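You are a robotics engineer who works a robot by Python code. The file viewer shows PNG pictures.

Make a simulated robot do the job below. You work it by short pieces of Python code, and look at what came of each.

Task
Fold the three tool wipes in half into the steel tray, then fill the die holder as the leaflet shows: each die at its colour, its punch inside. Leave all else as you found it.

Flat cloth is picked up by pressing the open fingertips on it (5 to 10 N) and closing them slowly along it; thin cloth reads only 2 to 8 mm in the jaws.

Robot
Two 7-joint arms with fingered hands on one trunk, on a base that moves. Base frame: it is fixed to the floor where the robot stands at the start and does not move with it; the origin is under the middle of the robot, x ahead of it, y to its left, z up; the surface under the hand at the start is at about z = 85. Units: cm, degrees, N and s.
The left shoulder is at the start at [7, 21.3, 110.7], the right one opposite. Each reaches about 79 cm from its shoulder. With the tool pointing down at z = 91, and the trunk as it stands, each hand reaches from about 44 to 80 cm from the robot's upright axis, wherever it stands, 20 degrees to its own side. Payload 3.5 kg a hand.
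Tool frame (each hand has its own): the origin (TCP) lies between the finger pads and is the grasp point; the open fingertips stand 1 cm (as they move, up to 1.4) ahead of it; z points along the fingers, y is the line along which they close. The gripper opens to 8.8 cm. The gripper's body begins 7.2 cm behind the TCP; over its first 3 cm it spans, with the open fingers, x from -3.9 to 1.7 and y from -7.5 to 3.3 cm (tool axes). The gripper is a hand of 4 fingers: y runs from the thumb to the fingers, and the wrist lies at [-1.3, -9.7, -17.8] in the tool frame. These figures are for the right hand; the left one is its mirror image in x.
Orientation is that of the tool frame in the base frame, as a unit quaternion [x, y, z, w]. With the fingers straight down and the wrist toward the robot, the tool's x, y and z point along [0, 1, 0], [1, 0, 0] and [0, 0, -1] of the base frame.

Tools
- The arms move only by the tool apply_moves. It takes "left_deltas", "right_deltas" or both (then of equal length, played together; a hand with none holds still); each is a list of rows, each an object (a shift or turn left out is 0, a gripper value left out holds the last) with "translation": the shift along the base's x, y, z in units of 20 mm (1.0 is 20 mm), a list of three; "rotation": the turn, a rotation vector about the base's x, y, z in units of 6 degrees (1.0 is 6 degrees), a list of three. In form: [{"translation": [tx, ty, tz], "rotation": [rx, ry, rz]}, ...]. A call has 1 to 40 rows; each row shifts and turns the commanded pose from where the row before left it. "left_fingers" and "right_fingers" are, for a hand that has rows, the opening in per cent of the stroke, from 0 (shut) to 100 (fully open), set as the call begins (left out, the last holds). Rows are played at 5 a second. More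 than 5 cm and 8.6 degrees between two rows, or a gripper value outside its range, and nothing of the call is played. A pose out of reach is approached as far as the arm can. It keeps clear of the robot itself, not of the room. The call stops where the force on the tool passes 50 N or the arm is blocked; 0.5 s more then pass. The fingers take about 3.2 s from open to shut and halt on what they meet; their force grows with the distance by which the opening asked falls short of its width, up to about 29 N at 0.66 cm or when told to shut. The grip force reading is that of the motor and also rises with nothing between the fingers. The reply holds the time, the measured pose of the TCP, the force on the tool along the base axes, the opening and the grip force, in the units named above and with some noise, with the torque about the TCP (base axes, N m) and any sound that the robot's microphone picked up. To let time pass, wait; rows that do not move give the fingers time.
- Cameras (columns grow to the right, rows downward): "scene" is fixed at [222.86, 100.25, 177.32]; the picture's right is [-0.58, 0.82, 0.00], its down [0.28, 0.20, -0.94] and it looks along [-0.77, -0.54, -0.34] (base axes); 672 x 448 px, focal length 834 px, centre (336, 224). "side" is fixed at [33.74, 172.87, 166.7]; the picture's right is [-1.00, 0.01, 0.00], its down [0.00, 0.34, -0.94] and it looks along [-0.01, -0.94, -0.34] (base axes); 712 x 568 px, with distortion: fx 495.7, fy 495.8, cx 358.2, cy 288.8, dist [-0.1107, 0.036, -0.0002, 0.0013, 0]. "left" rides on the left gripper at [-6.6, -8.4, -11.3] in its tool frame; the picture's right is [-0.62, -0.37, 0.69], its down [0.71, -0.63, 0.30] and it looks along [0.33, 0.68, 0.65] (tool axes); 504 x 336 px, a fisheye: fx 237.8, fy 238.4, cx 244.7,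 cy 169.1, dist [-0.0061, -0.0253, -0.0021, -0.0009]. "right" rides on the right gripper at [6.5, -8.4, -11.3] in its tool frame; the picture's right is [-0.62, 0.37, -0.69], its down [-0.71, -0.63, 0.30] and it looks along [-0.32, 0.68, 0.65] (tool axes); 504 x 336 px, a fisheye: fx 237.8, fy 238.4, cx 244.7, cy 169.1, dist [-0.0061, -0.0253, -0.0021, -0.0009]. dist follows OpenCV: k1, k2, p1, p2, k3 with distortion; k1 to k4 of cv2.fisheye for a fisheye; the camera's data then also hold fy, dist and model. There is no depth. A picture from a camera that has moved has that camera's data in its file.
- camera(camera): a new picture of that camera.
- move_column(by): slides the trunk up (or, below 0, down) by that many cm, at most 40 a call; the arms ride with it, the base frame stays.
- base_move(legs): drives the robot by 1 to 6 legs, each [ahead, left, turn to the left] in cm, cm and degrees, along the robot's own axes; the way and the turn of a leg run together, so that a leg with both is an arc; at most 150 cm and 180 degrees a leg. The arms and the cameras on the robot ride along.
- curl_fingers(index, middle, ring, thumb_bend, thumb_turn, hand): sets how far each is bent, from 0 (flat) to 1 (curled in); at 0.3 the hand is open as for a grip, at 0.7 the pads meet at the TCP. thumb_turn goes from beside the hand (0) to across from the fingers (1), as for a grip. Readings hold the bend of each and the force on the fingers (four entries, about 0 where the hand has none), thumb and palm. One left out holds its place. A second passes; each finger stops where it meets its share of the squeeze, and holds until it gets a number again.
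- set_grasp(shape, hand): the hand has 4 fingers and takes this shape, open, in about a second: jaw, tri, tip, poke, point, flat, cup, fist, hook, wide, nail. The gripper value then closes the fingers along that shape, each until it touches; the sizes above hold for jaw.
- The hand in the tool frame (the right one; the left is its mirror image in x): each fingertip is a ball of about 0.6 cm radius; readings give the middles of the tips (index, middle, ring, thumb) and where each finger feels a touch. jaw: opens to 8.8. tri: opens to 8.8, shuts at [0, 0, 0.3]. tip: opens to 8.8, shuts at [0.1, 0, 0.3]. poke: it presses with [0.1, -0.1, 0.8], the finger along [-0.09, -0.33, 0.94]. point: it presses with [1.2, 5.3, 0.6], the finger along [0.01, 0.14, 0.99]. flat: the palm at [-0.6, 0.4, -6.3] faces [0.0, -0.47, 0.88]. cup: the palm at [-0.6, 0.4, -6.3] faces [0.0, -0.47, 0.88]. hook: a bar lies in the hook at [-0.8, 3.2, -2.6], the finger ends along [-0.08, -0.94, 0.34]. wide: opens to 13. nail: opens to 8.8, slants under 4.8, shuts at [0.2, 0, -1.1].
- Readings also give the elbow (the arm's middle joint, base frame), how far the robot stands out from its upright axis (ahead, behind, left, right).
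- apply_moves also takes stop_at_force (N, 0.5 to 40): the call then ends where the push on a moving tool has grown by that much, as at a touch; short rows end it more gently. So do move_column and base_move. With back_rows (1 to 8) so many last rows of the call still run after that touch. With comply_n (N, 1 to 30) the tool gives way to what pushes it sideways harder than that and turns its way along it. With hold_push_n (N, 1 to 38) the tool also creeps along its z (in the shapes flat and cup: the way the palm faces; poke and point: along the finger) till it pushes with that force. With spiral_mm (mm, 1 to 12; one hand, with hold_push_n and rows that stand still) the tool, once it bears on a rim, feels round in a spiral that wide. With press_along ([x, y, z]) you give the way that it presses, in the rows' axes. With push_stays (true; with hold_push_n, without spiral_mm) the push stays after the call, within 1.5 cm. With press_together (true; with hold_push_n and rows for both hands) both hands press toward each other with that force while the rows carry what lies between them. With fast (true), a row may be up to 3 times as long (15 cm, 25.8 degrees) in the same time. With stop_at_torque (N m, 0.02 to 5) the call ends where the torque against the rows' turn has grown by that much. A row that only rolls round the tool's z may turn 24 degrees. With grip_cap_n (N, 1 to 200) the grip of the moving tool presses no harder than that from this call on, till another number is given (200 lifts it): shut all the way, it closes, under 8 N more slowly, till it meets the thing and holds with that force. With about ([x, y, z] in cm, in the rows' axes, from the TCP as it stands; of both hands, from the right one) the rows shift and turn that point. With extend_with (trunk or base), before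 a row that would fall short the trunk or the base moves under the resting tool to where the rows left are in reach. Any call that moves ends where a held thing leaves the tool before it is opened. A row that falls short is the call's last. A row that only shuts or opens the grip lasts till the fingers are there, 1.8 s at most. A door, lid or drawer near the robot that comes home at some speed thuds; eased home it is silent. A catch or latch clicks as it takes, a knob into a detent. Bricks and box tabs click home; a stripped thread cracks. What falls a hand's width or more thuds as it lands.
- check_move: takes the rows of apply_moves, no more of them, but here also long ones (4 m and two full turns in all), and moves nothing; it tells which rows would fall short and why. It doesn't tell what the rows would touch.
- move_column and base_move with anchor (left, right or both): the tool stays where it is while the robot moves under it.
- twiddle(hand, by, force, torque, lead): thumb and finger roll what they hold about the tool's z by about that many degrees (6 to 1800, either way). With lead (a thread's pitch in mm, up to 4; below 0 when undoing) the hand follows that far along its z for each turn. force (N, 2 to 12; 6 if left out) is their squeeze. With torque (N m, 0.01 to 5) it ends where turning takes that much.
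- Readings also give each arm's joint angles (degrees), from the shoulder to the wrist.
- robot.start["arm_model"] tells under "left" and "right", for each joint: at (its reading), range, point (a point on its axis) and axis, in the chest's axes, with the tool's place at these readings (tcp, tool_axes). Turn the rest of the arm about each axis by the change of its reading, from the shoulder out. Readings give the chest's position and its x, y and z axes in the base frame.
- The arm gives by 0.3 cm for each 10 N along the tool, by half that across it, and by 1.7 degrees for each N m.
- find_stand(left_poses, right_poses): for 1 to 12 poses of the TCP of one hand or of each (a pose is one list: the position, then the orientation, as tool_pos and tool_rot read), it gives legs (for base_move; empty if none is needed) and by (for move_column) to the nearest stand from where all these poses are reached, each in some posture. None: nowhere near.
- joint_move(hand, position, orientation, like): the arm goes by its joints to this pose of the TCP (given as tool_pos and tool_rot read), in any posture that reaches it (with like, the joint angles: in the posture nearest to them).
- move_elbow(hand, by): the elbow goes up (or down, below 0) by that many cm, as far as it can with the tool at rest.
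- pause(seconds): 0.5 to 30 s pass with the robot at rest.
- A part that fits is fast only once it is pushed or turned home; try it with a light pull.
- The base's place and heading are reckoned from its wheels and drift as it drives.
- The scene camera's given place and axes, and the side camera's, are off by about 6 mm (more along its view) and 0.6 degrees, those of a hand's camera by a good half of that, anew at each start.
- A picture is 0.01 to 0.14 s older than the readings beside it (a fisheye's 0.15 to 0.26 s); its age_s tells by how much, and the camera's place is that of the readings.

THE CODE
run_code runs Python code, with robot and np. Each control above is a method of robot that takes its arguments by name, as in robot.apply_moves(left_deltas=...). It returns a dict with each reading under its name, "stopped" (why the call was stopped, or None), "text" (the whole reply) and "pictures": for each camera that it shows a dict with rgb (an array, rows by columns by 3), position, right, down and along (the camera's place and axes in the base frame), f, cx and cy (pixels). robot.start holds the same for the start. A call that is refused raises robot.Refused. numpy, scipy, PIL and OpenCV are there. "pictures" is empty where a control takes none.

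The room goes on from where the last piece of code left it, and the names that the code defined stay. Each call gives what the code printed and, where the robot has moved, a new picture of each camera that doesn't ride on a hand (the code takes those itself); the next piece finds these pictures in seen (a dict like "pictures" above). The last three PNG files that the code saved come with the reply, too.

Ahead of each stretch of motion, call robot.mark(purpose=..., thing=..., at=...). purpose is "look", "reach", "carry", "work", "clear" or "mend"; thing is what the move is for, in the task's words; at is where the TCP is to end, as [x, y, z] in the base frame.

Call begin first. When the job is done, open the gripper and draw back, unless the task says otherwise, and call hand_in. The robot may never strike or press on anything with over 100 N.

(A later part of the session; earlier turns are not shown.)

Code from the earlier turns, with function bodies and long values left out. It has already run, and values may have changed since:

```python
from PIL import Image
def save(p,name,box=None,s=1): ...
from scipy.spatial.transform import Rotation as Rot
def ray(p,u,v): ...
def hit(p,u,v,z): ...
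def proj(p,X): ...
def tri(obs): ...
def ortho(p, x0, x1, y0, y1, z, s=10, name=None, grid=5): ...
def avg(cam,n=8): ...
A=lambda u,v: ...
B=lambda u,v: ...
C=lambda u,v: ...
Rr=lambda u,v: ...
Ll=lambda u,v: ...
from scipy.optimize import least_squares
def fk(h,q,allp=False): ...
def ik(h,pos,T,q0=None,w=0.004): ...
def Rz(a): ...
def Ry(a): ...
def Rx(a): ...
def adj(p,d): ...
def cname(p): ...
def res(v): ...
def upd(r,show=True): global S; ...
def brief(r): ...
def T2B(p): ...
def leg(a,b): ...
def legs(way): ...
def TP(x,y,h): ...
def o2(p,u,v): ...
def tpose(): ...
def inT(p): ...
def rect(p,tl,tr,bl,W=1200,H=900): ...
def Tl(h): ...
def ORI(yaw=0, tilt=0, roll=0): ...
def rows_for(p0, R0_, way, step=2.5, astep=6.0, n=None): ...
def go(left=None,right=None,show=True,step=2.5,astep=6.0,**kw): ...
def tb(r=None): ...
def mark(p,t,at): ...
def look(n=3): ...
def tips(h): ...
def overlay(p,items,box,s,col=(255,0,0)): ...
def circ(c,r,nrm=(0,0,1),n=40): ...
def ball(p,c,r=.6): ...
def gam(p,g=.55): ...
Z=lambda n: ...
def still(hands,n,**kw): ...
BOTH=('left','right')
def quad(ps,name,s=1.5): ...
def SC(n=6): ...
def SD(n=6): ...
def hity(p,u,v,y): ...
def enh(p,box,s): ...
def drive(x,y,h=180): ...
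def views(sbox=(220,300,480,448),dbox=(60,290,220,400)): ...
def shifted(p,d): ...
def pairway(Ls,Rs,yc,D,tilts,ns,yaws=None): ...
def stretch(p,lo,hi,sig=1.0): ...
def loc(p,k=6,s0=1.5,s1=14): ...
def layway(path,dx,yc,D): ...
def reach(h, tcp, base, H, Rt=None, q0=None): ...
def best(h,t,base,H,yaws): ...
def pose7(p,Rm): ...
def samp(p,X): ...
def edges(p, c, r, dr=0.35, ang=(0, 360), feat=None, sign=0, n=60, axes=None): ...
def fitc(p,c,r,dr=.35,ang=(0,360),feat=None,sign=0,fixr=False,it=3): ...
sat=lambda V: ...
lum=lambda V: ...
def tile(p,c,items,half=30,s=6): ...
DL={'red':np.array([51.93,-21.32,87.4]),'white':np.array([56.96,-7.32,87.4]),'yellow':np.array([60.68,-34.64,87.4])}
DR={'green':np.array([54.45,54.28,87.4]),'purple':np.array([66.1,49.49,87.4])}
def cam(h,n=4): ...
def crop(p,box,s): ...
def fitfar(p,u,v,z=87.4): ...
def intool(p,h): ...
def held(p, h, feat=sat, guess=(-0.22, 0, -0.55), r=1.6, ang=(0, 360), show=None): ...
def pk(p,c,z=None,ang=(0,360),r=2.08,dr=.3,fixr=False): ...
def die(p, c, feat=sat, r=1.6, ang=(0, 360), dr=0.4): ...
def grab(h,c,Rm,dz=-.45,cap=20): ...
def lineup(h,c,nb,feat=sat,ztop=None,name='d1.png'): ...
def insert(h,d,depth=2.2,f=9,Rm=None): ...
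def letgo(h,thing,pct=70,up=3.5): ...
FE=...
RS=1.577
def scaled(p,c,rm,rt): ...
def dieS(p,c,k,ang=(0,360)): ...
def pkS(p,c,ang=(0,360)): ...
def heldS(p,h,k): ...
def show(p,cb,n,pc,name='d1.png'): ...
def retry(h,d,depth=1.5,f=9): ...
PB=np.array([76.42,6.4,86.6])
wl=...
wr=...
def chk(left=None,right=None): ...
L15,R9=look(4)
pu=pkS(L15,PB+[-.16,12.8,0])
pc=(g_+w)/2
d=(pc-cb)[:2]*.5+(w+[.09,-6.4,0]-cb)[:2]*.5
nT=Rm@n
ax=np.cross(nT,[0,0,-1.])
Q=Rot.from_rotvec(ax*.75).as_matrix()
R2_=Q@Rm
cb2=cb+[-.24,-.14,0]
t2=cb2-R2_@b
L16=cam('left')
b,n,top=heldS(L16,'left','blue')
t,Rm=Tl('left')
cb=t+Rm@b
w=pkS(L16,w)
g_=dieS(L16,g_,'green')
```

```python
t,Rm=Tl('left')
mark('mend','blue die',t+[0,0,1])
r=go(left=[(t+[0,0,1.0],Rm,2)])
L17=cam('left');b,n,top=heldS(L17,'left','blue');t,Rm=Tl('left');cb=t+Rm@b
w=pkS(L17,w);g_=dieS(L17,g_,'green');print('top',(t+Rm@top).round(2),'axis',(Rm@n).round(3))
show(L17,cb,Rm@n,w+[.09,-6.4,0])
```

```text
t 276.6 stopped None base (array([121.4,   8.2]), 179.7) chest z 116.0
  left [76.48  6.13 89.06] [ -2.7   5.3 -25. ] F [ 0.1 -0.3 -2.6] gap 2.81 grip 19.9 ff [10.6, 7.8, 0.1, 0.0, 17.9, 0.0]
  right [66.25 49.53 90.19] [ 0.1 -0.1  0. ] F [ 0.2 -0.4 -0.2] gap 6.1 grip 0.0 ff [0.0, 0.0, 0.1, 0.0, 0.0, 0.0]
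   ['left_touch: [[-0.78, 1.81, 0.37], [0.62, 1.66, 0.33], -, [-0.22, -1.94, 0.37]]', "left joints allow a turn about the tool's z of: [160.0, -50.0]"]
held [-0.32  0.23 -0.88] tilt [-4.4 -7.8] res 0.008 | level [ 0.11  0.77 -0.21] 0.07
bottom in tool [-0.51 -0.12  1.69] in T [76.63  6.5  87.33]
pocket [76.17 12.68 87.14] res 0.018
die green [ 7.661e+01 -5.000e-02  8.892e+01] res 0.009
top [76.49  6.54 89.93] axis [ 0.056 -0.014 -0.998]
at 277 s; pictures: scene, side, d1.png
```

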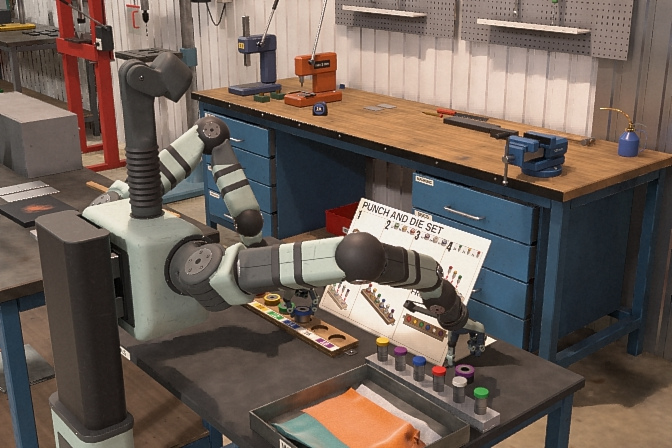

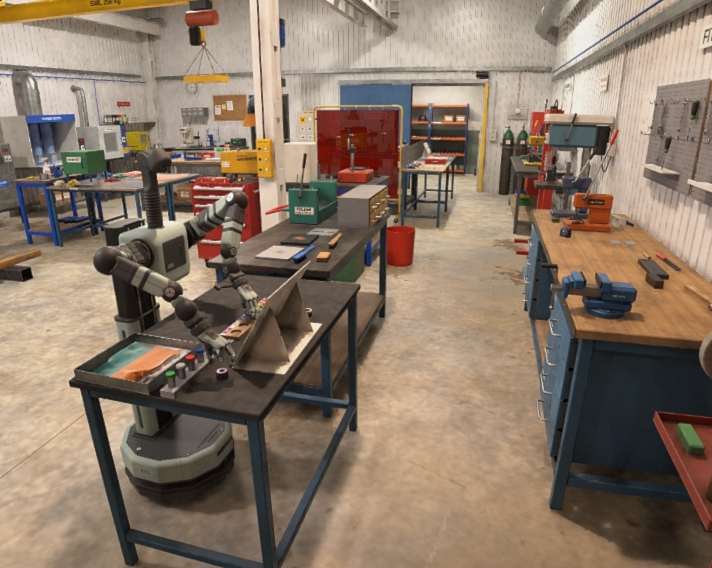

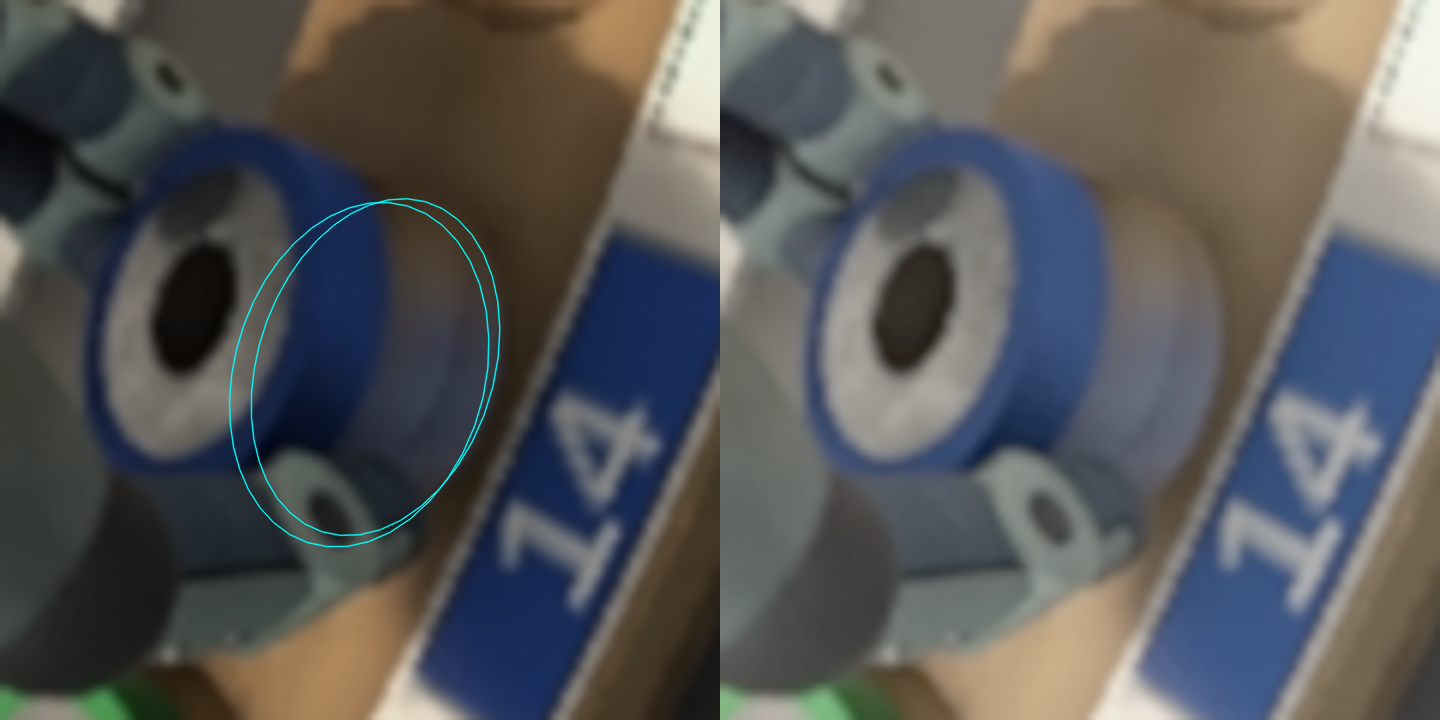

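```python
t,Rm=Tl('left');nT=Rm@n;ax=np.cross(nT,[0,0,-1.])
R2_=Rot.from_rotvec(ax*.8).as_matrix()@Rm
cb2=cb+[-.43,-.2,0];t2=cb2-R2_@b;print(t2-t)
mark('carry','blue die',t2+[0,0,-1.2])
r=go(left=[(t2+[0,0,.03],R2_,3),(t2+[0,0,-1.9],R2_,8)],stop_at_force=7)
print('sank',(t-Tl('left')[0]).round(2))
L16=cam('left');b,n,top=heldS(L16,'left','blue');t,Rm=Tl('left');cb=t+Rm@b
w=pkS(L16,w);g_=dieS(L16,g_,'green');print('top',(t+Rm@top).round(2),'axis',(Rm@n).round(3))
show(L16,cb,Rm@n,w+[.09,-6.4,0])
```

```text
[-0.3525772  -0.21984785  0.00090188]
t 279.1 stopped stopped in row 10 (left hand): the force on the tool changed by as much as was asked; the commanded pose now lies on the row's line, as far along as the tool got base (array([121.4,   8.2]), 179.7) chest z 115.99
  left [76.15  5.97 88.29] [ -2.6   8.  -24.9] F [0.6 1.  0.4] gap 2.83 grip 20.1 ff [11.2, 8.9, 0.0, 0.1, 19.1, 0.1]
  right [66.23 49.54 90.15] [ 0.1 -0.1  0. ] F [ 0.3 -0.4 -0.1] gap 6.1 grip 0.0 ff [0.0, 0.0, 0.0, 0.1, 0.1, 0.1]
   ['left_touch: [[-0.67, 1.93, 0.27], [0.62, 1.57, 0.19], -, [0.04, -2.03, 0.35]]', "left joints allow a turn about the tool's z of: [160.0, -60.0]", "stopped in row 10 (left hand): the force on the tool changed by as much as was asked; the commanded pose now lies on the row's line, as far along as the tool got"]
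sank [0.33 0.16 0.77]
held [-0.57  0.26 -0.86] tilt [ 8.3 -7.3] res 0.009 | level [-0.62  0.35 -0.91] 0.048
bottom in tool [-0.2  -0.06  1.7 ] in T [76.04  6.1  86.59]
pocket [76.22 12.68 86.91] res 0.011
die green [ 7.669e+01 -4.000e-02  8.870e+01] res 0.009
top [76.27  6.61 89.13] axis [-0.089 -0.196 -0.977]
at 279 s; pictures: scene, side, d1.png
```

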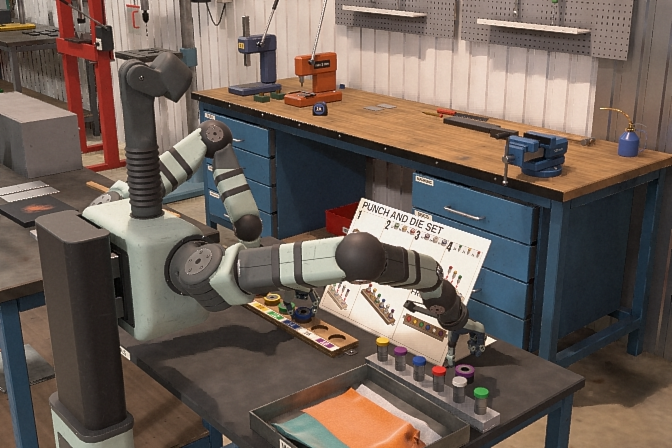

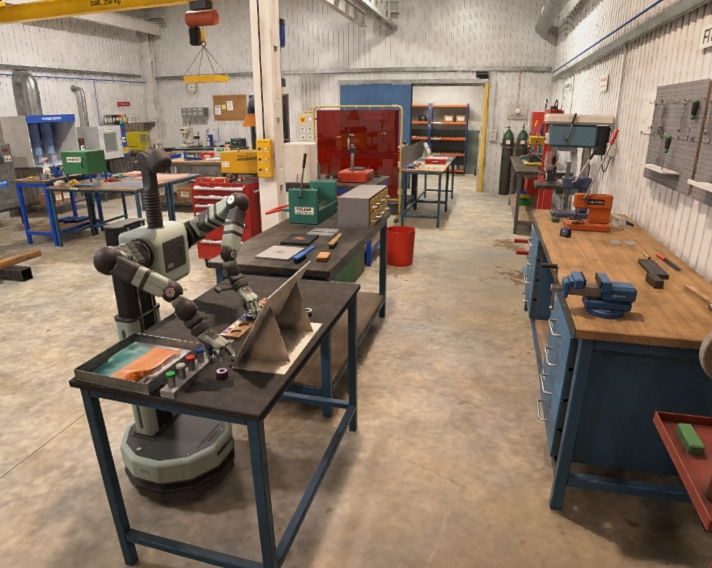

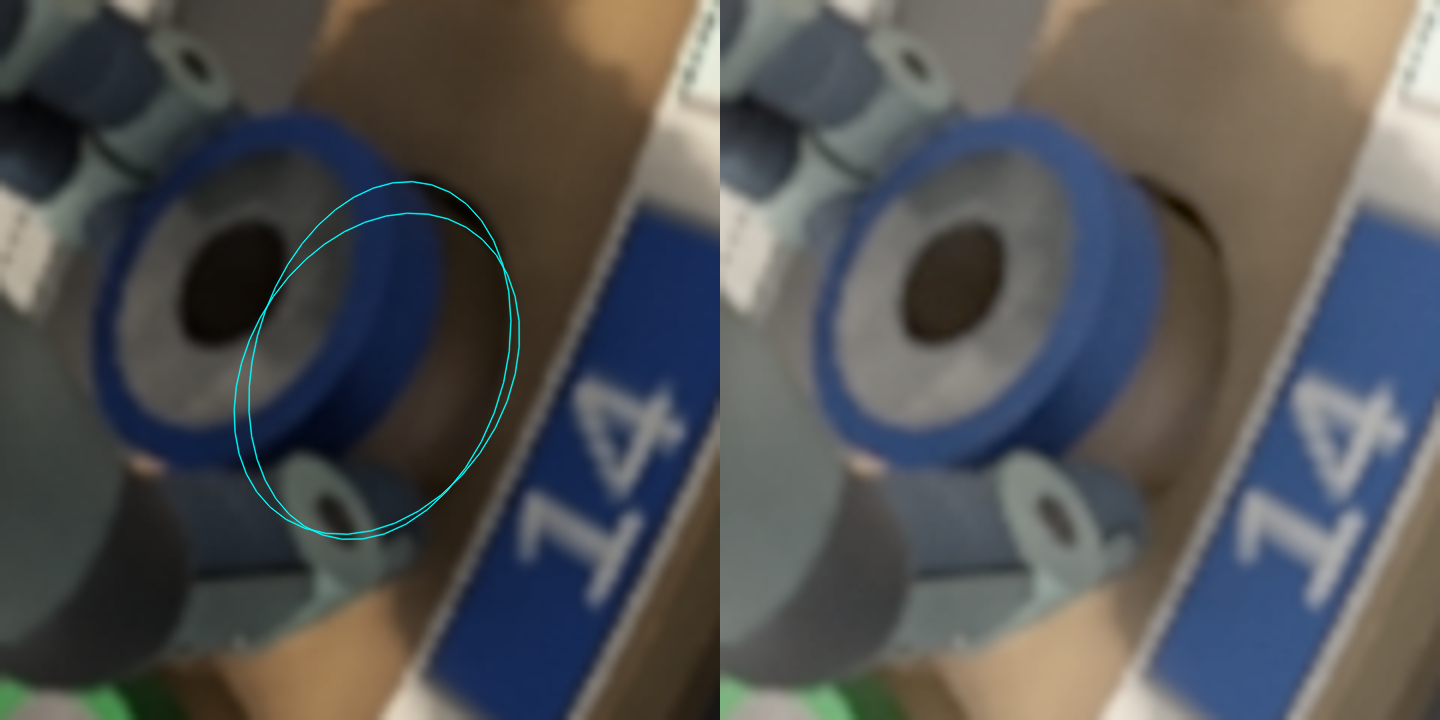

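```python
t,Rm=Tl('left');nT=Rm@n;u=-np.r_[nT[:2],0];u/=np.linalg.norm(u);print(u)
mark('mend','blue die',t+[0,0,-.5])
r=go(left=[(t+[0,0,.5]+.1*u,Rm,2),(t+[0,0,.5]+.42*u,Rm,2),(t+[0,0,-.2]+.42*u,Rm,3),(t+[.04,0,-1.2]+.1*u,Rm,4)],stop_at_force=8)
print('sank',(t-Tl('left')[0]).round(2))
L16=cam('left');b,n,top=heldS(L16,'left','blue');t,Rm=Tl('left');cb=t+Rm@b
w=pkS(L16,w);g_=dieS(L16,g_,'green');print('top',(t+Rm@top).round(2),'axis',(Rm@n).round(3))
show(L16,cb,Rm@n,w+[.09,-6.4,0])
```

```text
[ 0.41255686  0.91093185 -0.        ]
t 281.4 stopped stopped in row 9 (left hand): the force on the tool changed by as much as was asked; the commanded pose now lies on the row's line, as far along as the tool got base (array([121.4,   8.2]), 179.7) chest z 115.99
  left [76.23  6.2  88.24] [ -2.7   7.9 -24.9] F [-0.2 -1.7 -0.8] gap 2.76 grip 20.0 ff [11.6, 7.2, 0.0, 0.0, 20.1, 0.0]
  right [66.22 49.49 90.17] [ 0.1 -0.1  0. ] F [ 0.3 -0.3 -0.2] gap 6.1 grip 0.1 ff [0.0, 0.0, 0.0, 0.1, 0.1, 0.0]
   ['left_touch: [[-0.67, 1.96, 0.34], [0.57, 1.57, 0.31], -, [-0.18, -1.98, 0.25]]', "left joints allow a turn about the tool's z of: [160.0, -50.0]", "stopped in row 9 (left hand): the force on the tool changed by as much as was asked; the commanded pose now lies on the row's line, as far along as the tool got"]
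sank [-0.08 -0.23  0.05]
held [-0.5   0.24 -0.82] tilt [ 4.1 -7.3] res 0.007 | level [-0.05  0.76 -0.19] 0.073
bottom in tool [-0.31 -0.09  1.75] in T [76.19  6.42 86.47]
pocket [76.22 12.72 86.87] res 0.013
die green [ 7.669e+01 -1.000e-02  8.866e+01] res 0.009
top [76.34  6.77 89.05] axis [-0.058 -0.134 -0.989]
at 281 s; pictures: scene, side, d1.png
```

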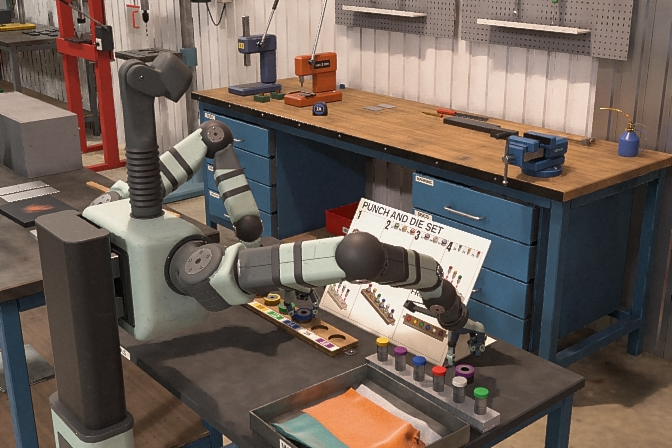

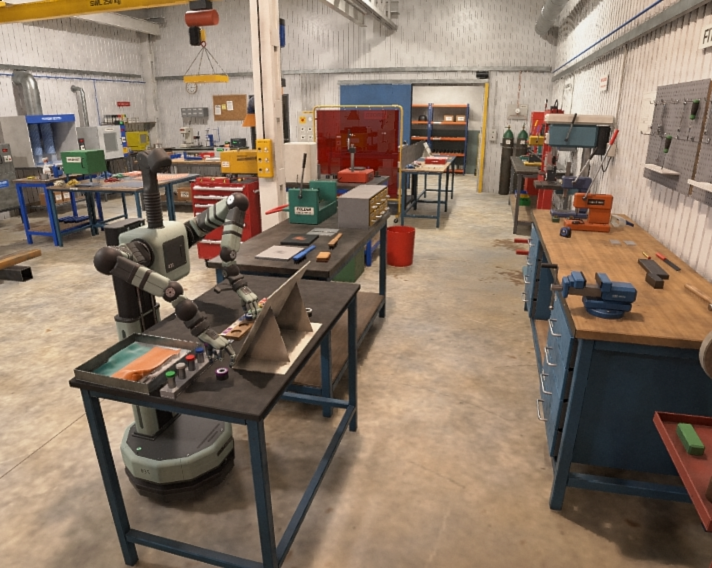

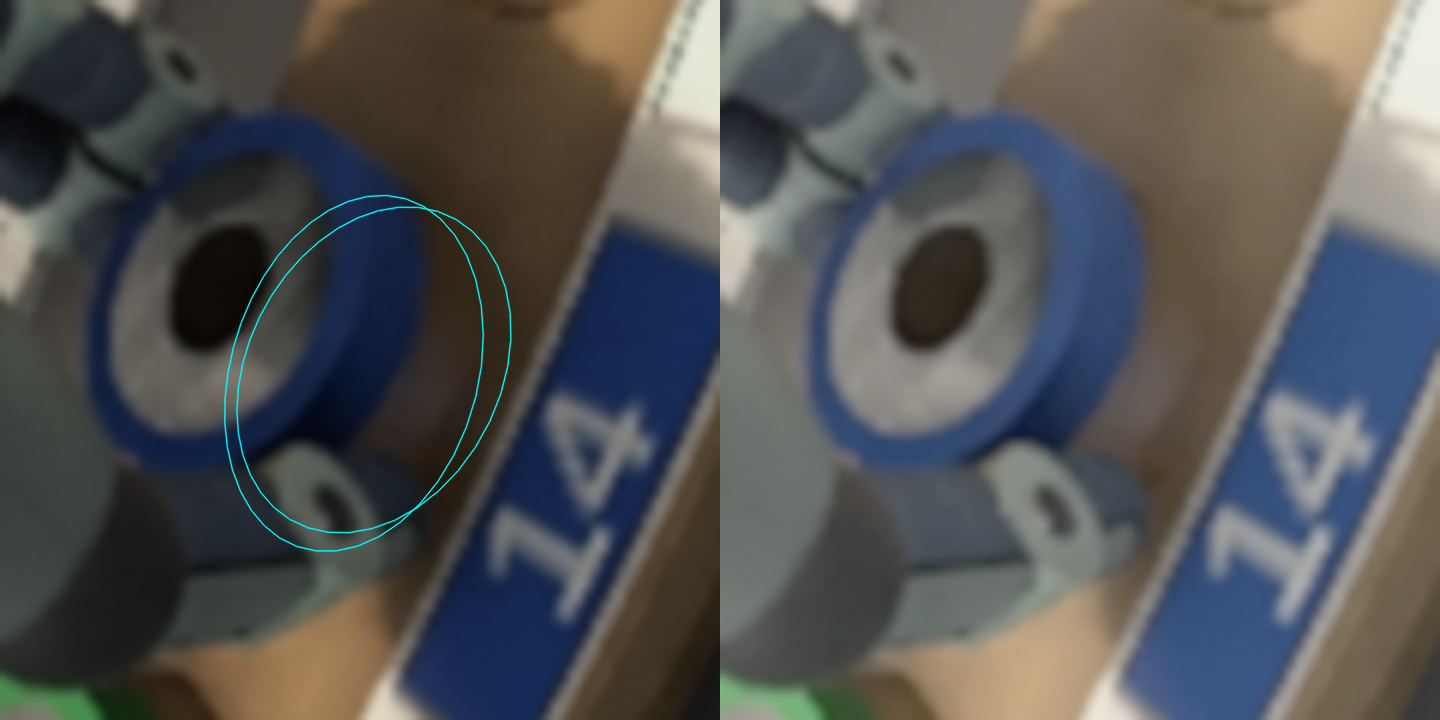

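```python
t,Rm=Tl('left')
d=np.array([-.03,-.36,0])
mark('carry','blue die',t+d+[0,0,-.4])
r=go(left=[(t+d,Rm,4),(t+d,Rm,2)],hold_push_n=7)
print('sank',(t-Tl('left')[0]).round(2))
L16=cam('left');b,n,top=heldS(L16,'left','blue');t,Rm=Tl('left');cb=t+Rm@b
w=pkS(L16,w);g_=dieS(L16,g_,'green');print('top',(t+Rm@top).round(2),'axis',(Rm@n).round(3))
show(L16,cb,Rm@n,w+[.09,-6.4,0])
```

```text
t 282.9 stopped None base (array([121.4,   8.2]), 179.7) chest z 116.01
  left [76.26  6.14 88.22] [ -2.5   8.  -24.9] F [0.  0.7 4.9] gap 2.76 grip 20.1 ff [12.2, 7.3, 0.0, 0.0, 26.7, 0.0]
  right [66.3  49.52 90.21] [ 0.1 -0.1  0. ] F [-0.1 -0.5  0. ] gap 6.1 grip 0.0 ff [0.0, 0.0, 0.1, 0.0, 0.1, 0.0]
   ['left_mean force: [0.54, 0.82, 4.47]', 'left_touch: [[-0.67, 1.97, 0.32], [0.59, 1.6, 0.29], -, [-0.22, -2.08, 0.51]]', 'right_mean force: [-0.07, -0.26, 0.08]', "left joints allow a turn about the tool's z of: [160.0, -60.0]"]
sank [-0.03  0.07  0.02]
held [-0.56  0.22 -0.9 ] tilt [ 2.6 -7.9] res 0.008 | level [-0.2   0.71 -0.36] 0.085
bottom in tool [-0.44 -0.13  1.67] in T [76.32  6.46 86.52]
pocket [76.21 12.76 86.82] res 0.014
die green [7.670e+01 2.000e-02 8.864e+01] res 0.009
top [76.42  6.74 89.1 ] axis [-0.039 -0.109 -0.993]
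at 283 s; pictures: scene, side, d1.png
```

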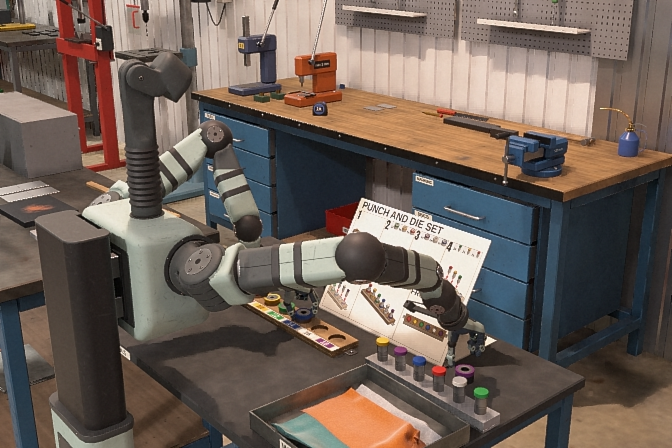

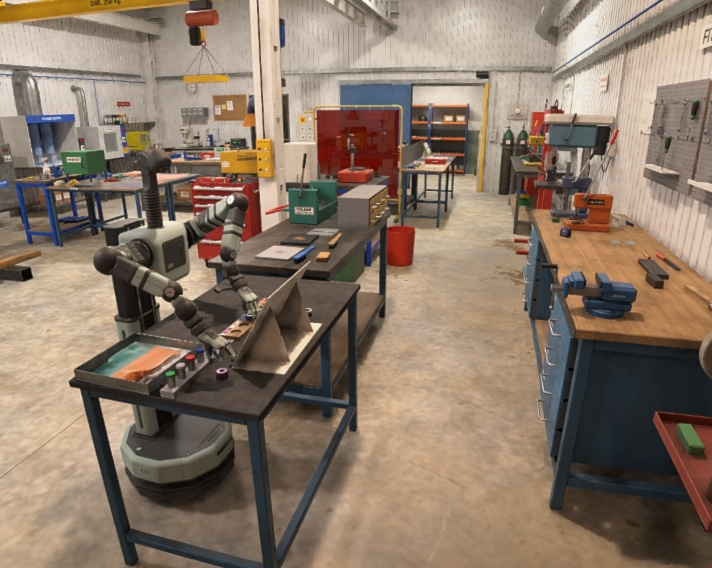

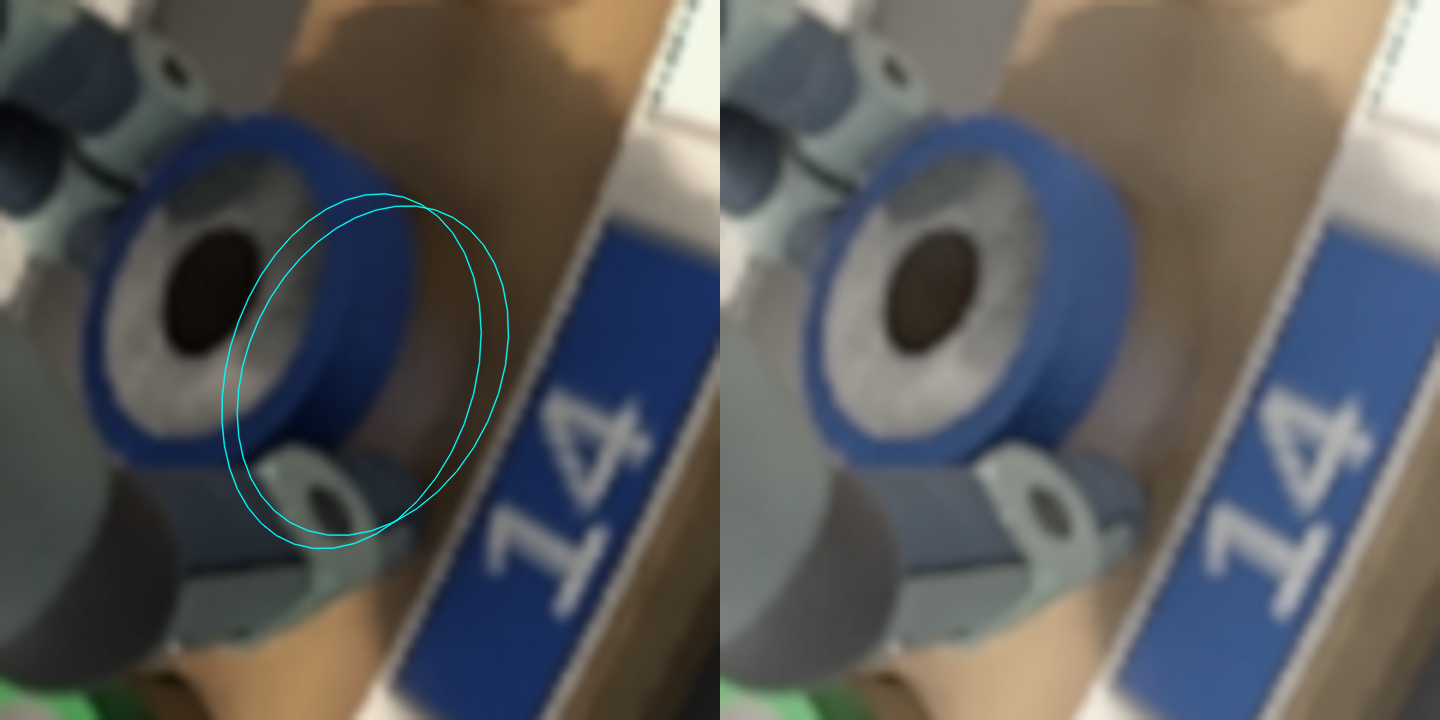

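```python
t,Rm=Tl('left')
mark('clear','blue die',t+[0,0,4])
r=go(left=[(t+[0,0,.2],Rm,1),(t+[0,0,.2],Rm,3),(t+[0,.2,3.8],ORI(-25),2)],left_fingers=70)
L18=cam('left')
w=pkS(L18,w);g_=dieS(L18,g_,'green');bl=dieS(L18,[76.35,6.35,88.6],'blue')
def face(p,c,k):
    # centre and tilt of a die's steel face in table axes
    c=fitc(p,c,1.6,.35,feat=FE[k],sign=1)[0];E=edges(p,c,1.6,.25,(0,360),FE[k],1);rays=E-p['position']
    def res(v):
        n=np.array([v[3],v[4],1.]);n/=np.linalg.norm(n);s_=((v[:3]-p['position'])@n)/(rays@n)
        return np.linalg.norm(p['position']+rays*s_[:,None]-v[:3],axis=1)-RS
    f=least_squares(res,np.r_[c,0,0],loss='cauchy',f_scale=.03);print(k,'face',f.x[:3].round(2),'tilt',np.degrees(f.x[3:]).round(1));return f.x
face(L18,bl,'blue');face(L18,g_,'green')
save(L18,'l1.png',(150,20,450,336),3)
```

```text
t 284.6 stopped None base (array([121.4,   8.2]), 179.7) chest z 115.99
  left [76.23  6.15 91.75] [ -0.3   0.2 -24.9] F [ 0.1 -0.7 -0.4] gap 6.17 grip 0.1 ff [0.0, 0.1, 0.1, 0.0, 0.1, 0.0]
  right [66.27 49.52 90.19] [ 0.1 -0.1  0. ] F [ 0.  -0.1 -0.2] gap 6.1 grip 0.0 ff [0.0, 0.1, 0.1, 0.0, 0.0, 0.0]
   ["left joints allow a turn about the tool's z of: [170.0, -60.0]"]
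pocket [76.19 12.89 87.11] res 0.008
die green [7.661e+01 2.000e-02 8.887e+01] res 0.005
die blue [76.3   6.67 88.89] res 0.008
blue face [76.29  6.67 88.87] tilt [ 0.2 -0. ]
green face [7.662e+01 2.000e-02 8.889e+01] tilt [-0.  -0.1]
at 285 s; pictures: scene, side, l1.png
```

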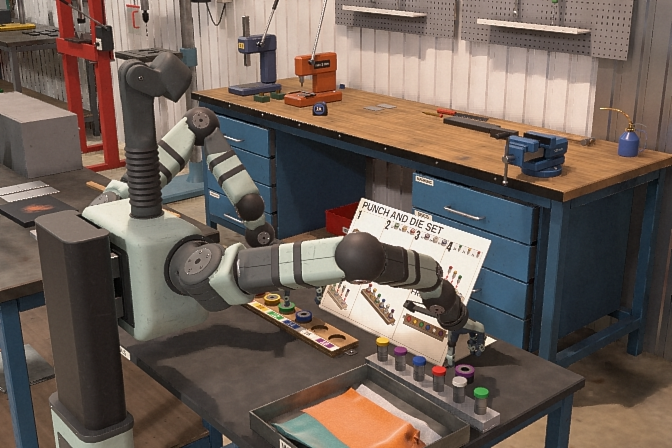

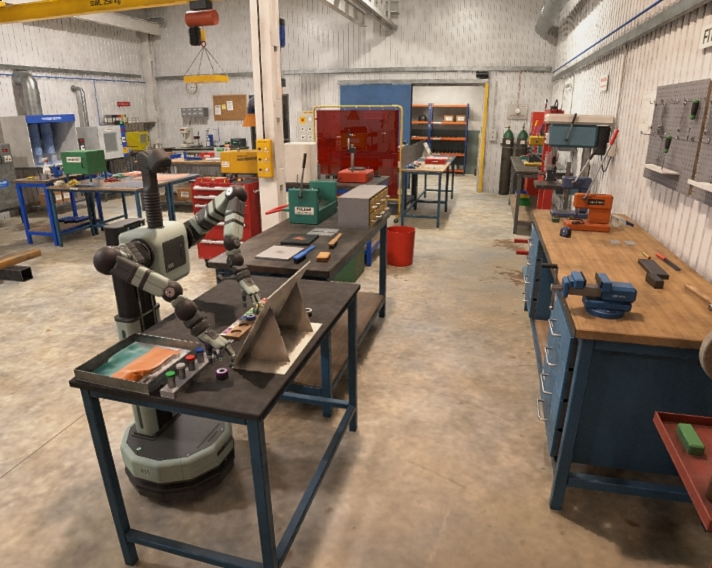

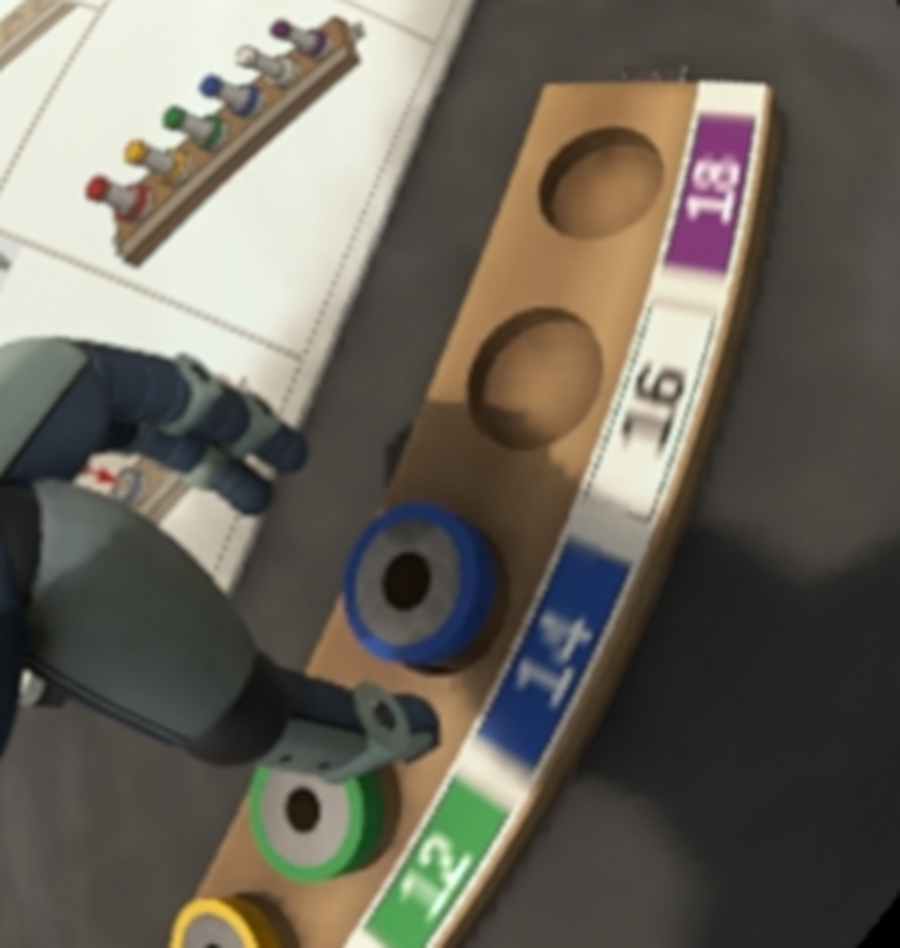

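```python
DL['white']=np.array([57.3,-7.3,87.7])
wl=[(np.array([75.5,1,93.5]),ORI(-23),2),(np.array([71,-6,94]),ORI(-19),3),(DL['white']+[2.5,-.4,5.3],ORI(-15),4),(DL['white']+[0,0,2.5],ORI(-15),2)]
assert chk(wl)
mark('reach','white die',DL['white'])
r=go(left=wl)
L19,R10=look(4)
cw1,cw2,e=die(L19,DL['white'],FE['white']);cp1,cp2,e=die(R10,DR['purple'],FE['purple'])
quad([(L19,R10)],'l1.png',1.5)
```

```text
['every row is in reach']
t 287.3 stopped None base (array([121.4,   8.2]), 179.7) chest z 115.98
  left [57.34 -7.24 90.12] [  0.   -0.3 -15.3] F [-0.  -0.6 -0.4] gap 6.14 grip 0.0 ff [0.0, 0.1, 0.0, 0.0, 0.0, 0.0]
  right [66.21 49.52 90.18] [ 0.1 -0.1  0. ] F [ 0.2 -0.  -0.1] gap 6.1 grip 0.1 ff [0.0, 0.0, 0.1, 0.0, 0.0, 0.0]
   ["left joints allow a turn about the tool's z of: [70.0, -70.0]"]
die at given z [57.03 -7.02 87.7 ] r 1.559 res 0.011 -> by size [56.77 -7.13 87.33]
die at given z [66.27 49.74 87.7 ] r 1.594 res 0.008 -> by size [66.24 49.77 87.65]
at 287 s; pictures: scene, side, l1.png
```

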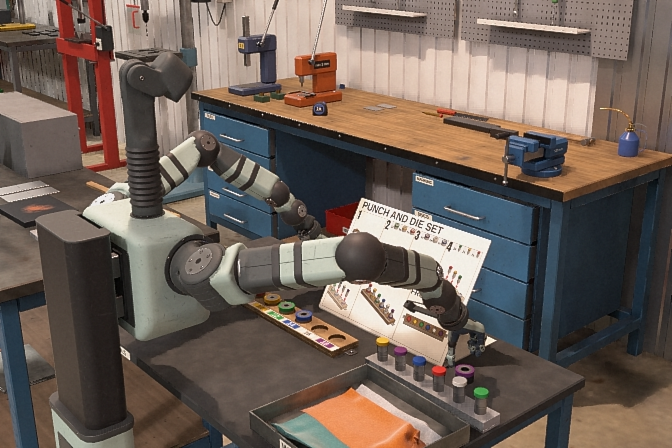

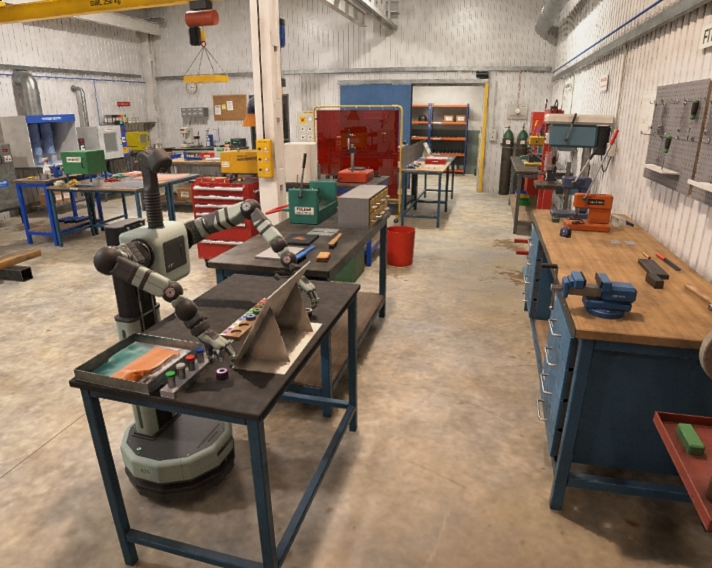

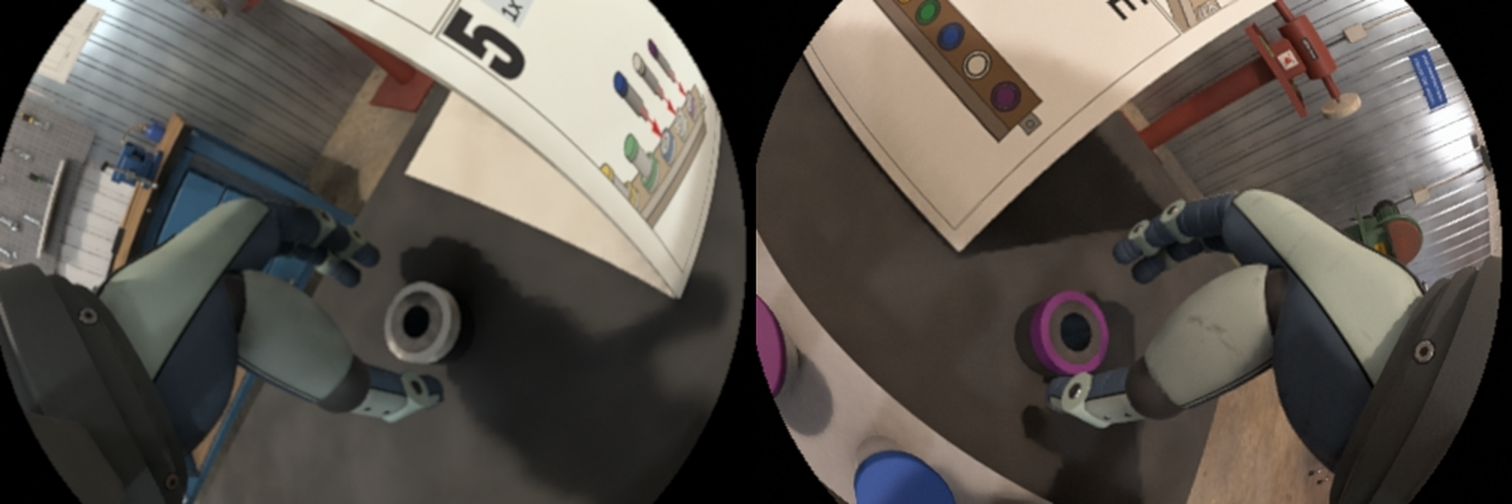

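```python
cw=dieS(L19,cw1,'white');cp=dieS(R10,cp1,'purple')
r=go(left=[(cw+[0,0,-.42]-ORI(-15)@[-.2,0,0],ORI(-15),3)],right=[(cp+[0,0,-.5]-ORI(0)@[.05,-.1,0],ORI(0),3)],stop_at_force=6)
if not r['stopped']:r=still(BOTH,2,left_fingers=0,right_fingers=0,grip_cap_n=20)
L20,R11=look(4)
bw,nw,topw=heldS(L20,'left','white');bp,np_,topp=heldS(R11,'right','purple')
Image.fromarray(np.hstack([tile(q,c,[circ(c,RS),circ(c,2.0),circ(c+[0,0,1],2.0),circ(c+[0,0,2.6],2.0)],55,6) for q,c in((intool(L20,'left'),topw),(intool(R11,'right'),topp))])).save('d1.png')
```

```text
die white [56.92 -7.07 87.54] res 0.011
die purple [66.36 49.67 87.85] res 0.008
t 289.0 stopped None base (array([121.4,   8.2]), 179.7) chest z 115.98
  left [56.87 -7.3  87.18] [  0.2   0.1 -14.7] F [ 0.1 -0.6 -0.3] gap 6.14 grip 0.1 ff [0.0, 0.0, 0.0, 0.0, 0.0, 0.0]
  right [66.32 49.72 87.32] [ 0.1 -0.1  0.2] F [ 0.1 -0.3 -0.1] gap 6.1 grip 0.1 ff [0.1, 0.0, 0.0, 0.1, 0.1, 0.1]
   ["left joints allow a turn about the tool's z of: [60.0, -70.0]", "right joints allow a turn about the tool's z of: [110.0, -90.0]"]
t 291.3 stopped None base (array([121.4,   8.2]), 179.7) chest z 115.98
  left [56.89 -7.3  87.19] [  0.2   0.1 -14.7] F [ 0.3 -0.7 -0.3] gap 2.74 grip 19.8 ff [10.1, 9.2, 0.1, 0.0, 19.7, 0.0]
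  right [66.33 49.72 87.32] [ 0.1 -0.1  0. ] F [ 0.  -0.4 -0.1] gap 3.17 grip 13.6 ff [6.3, 6.4, 0.0, 0.1, 12.9, 0.0]
   ['left_mean force: [-0.04, -0.6, -0.2]', 'left_touch: [[-0.66, 1.61, 0.4], [0.51, 1.54, 0.37], -, [0.02, -2.06, 0.13]]', 'right_mean force: [-0.11, -0.19, -0.09]', 'right_touch: [[0.67, 1.7, 0.3], [-0.75, 1.97, 0.32], -, [0.04, -1.91, 0.1]]', "left joints allow a turn about the tool's z of: [60.0, -70.0]", "right joints allow a turn about the tool's z of: [110.0, -90.0]"]
held [-0.14 -0.   -0.44] tilt [2.1 0.4] res 0.008 | level [-0.22 -0.13 -0.59] 0.016
bottom in tool [-0.04  0.02  2.16] in T [56.88 -7.25 85.03]
held [-0.01 -0.15 -0.55] tilt [-0.4 -0.1] res 0.005 | level [-0.   -0.17 -0.58] 0.006
bottom in tool [-0.03 -0.16  2.05] in T [66.49 49.76 85.27]
at 291 s; pictures: scene, side, d1.png
```

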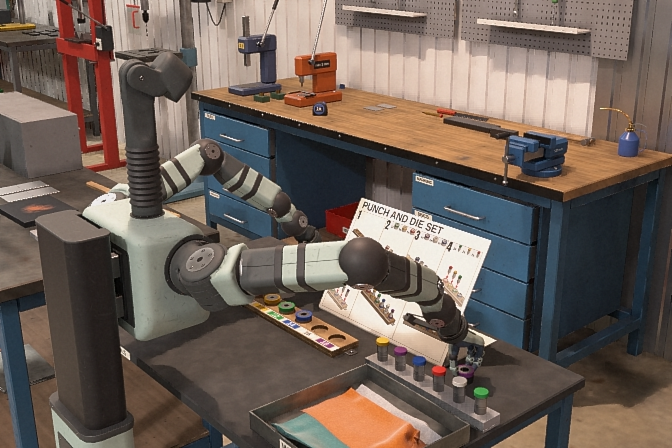

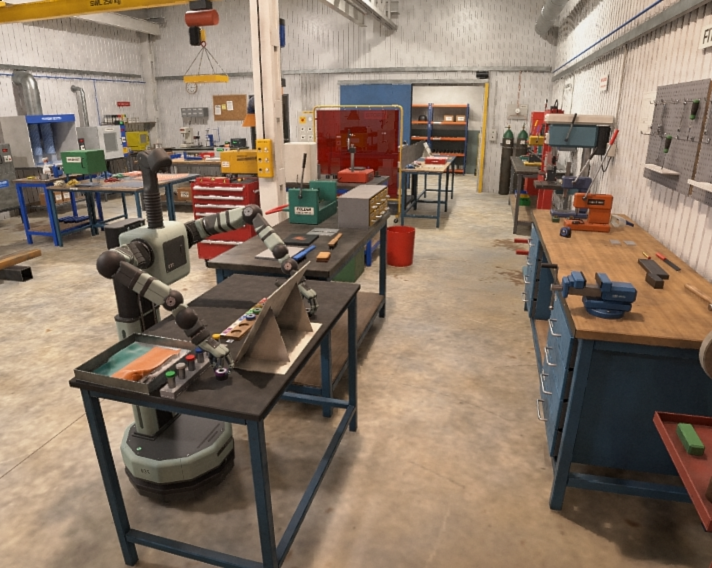

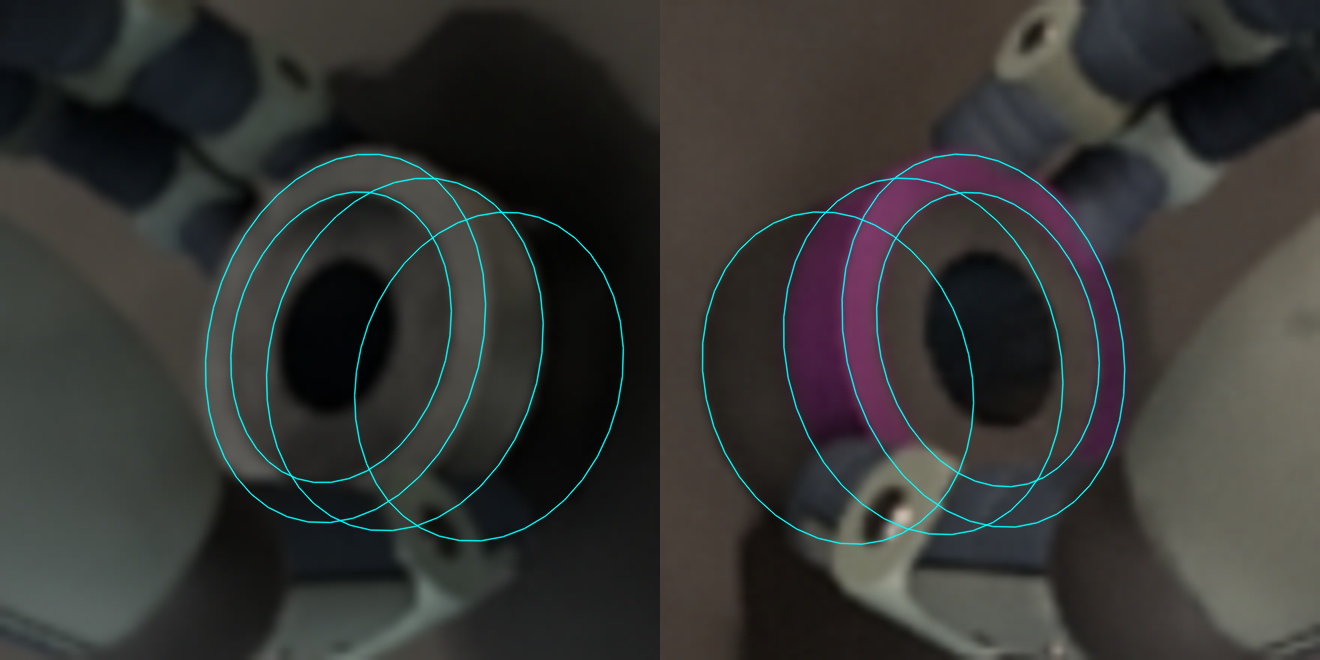

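```python
PW=np.array([76.2,12.72,86.8]);Rm=ORI(-35);hb=np.array([0,.03,2.15])
p0=Tl('left')[0]
wl=[(p0+[0.4,0,2.5],ORI(-15),2),(p0+[6,0,6.3],ORI(-17),2),(np.array([73,-5,94]),ORI(-22),4),(np.array([76,3,94]),ORI(-28),3),(PW+[0,-2,4.2]-Rm@hb,ORI(-34),3),(PW+[0,0,2.4]-Rm@hb,Rm,2),(PW+[0,0,.8]-Rm@hb,Rm,2)]
assert chk(wl)
mark('carry','white die',PW+[0,0,1.3])
r=go(left=wl)
L21=cam('left')
b,n,top=heldS(L21,'left','white');t,Rm=Tl('left');cb=t+Rm@b;print('axis',(Rm@n).round(3))
pu=pkS(L21,PW+[-.1,6.4,0]);bl=dieS(L21,[76.3,6.5,88.6],'blue');g_=dieS(L21,[76.6,0,88.6],'green')
show(L21,cb,Rm@n,pu+[.11,-6.4,0])
```

```text
['every row is in reach']
t 295.3 stopped None base (array([121.4,   8.2]), 179.7) chest z 115.95
  left [76.21 12.67 89.74] [  0.1   0.1 -35.1] F [-0.  -0.7 -2.2] gap 2.69 grip 20.0 ff [10.0, 8.8, 0.0, 0.0, 19.2, 0.1]
  right [66.32 49.71 87.32] [ 0.1 -0.1  0.2] F [0.9 0.  0. ] gap 3.02 grip 13.9 ff [6.8, 6.3, 0.0, 0.0, 13.7, 0.0]
   ['left_touch: [[-0.73, 1.66, 0.35], [0.52, 1.58, 0.4], -, [-0.03, -2.11, 0.26]]', 'right_touch: [[0.6, 1.75, 0.33], [-0.76, 1.89, 0.38], -, [0.08, -2.04, 0.25]]', "left joints allow a turn about the tool's z of: [150.0, -40.0]"]
held [-0.17  0.03 -0.38] tilt [3.1 0.4] res 0.006 | level [-0.29 -0.15 -0.6 ] 0.018
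bottom in tool [-0.03  0.05  2.21] in T [76.18 12.72 87.53]
axis [-0.038 -0.039 -0.998]
pocket [75.97 19.14 86.29] res 0.011
die blue [76.23  6.63 88.13] res 0.006
die green [73.34 -4.28 84.71] res 0.015
at 295 s; pictures: scene, side, d1.png
```

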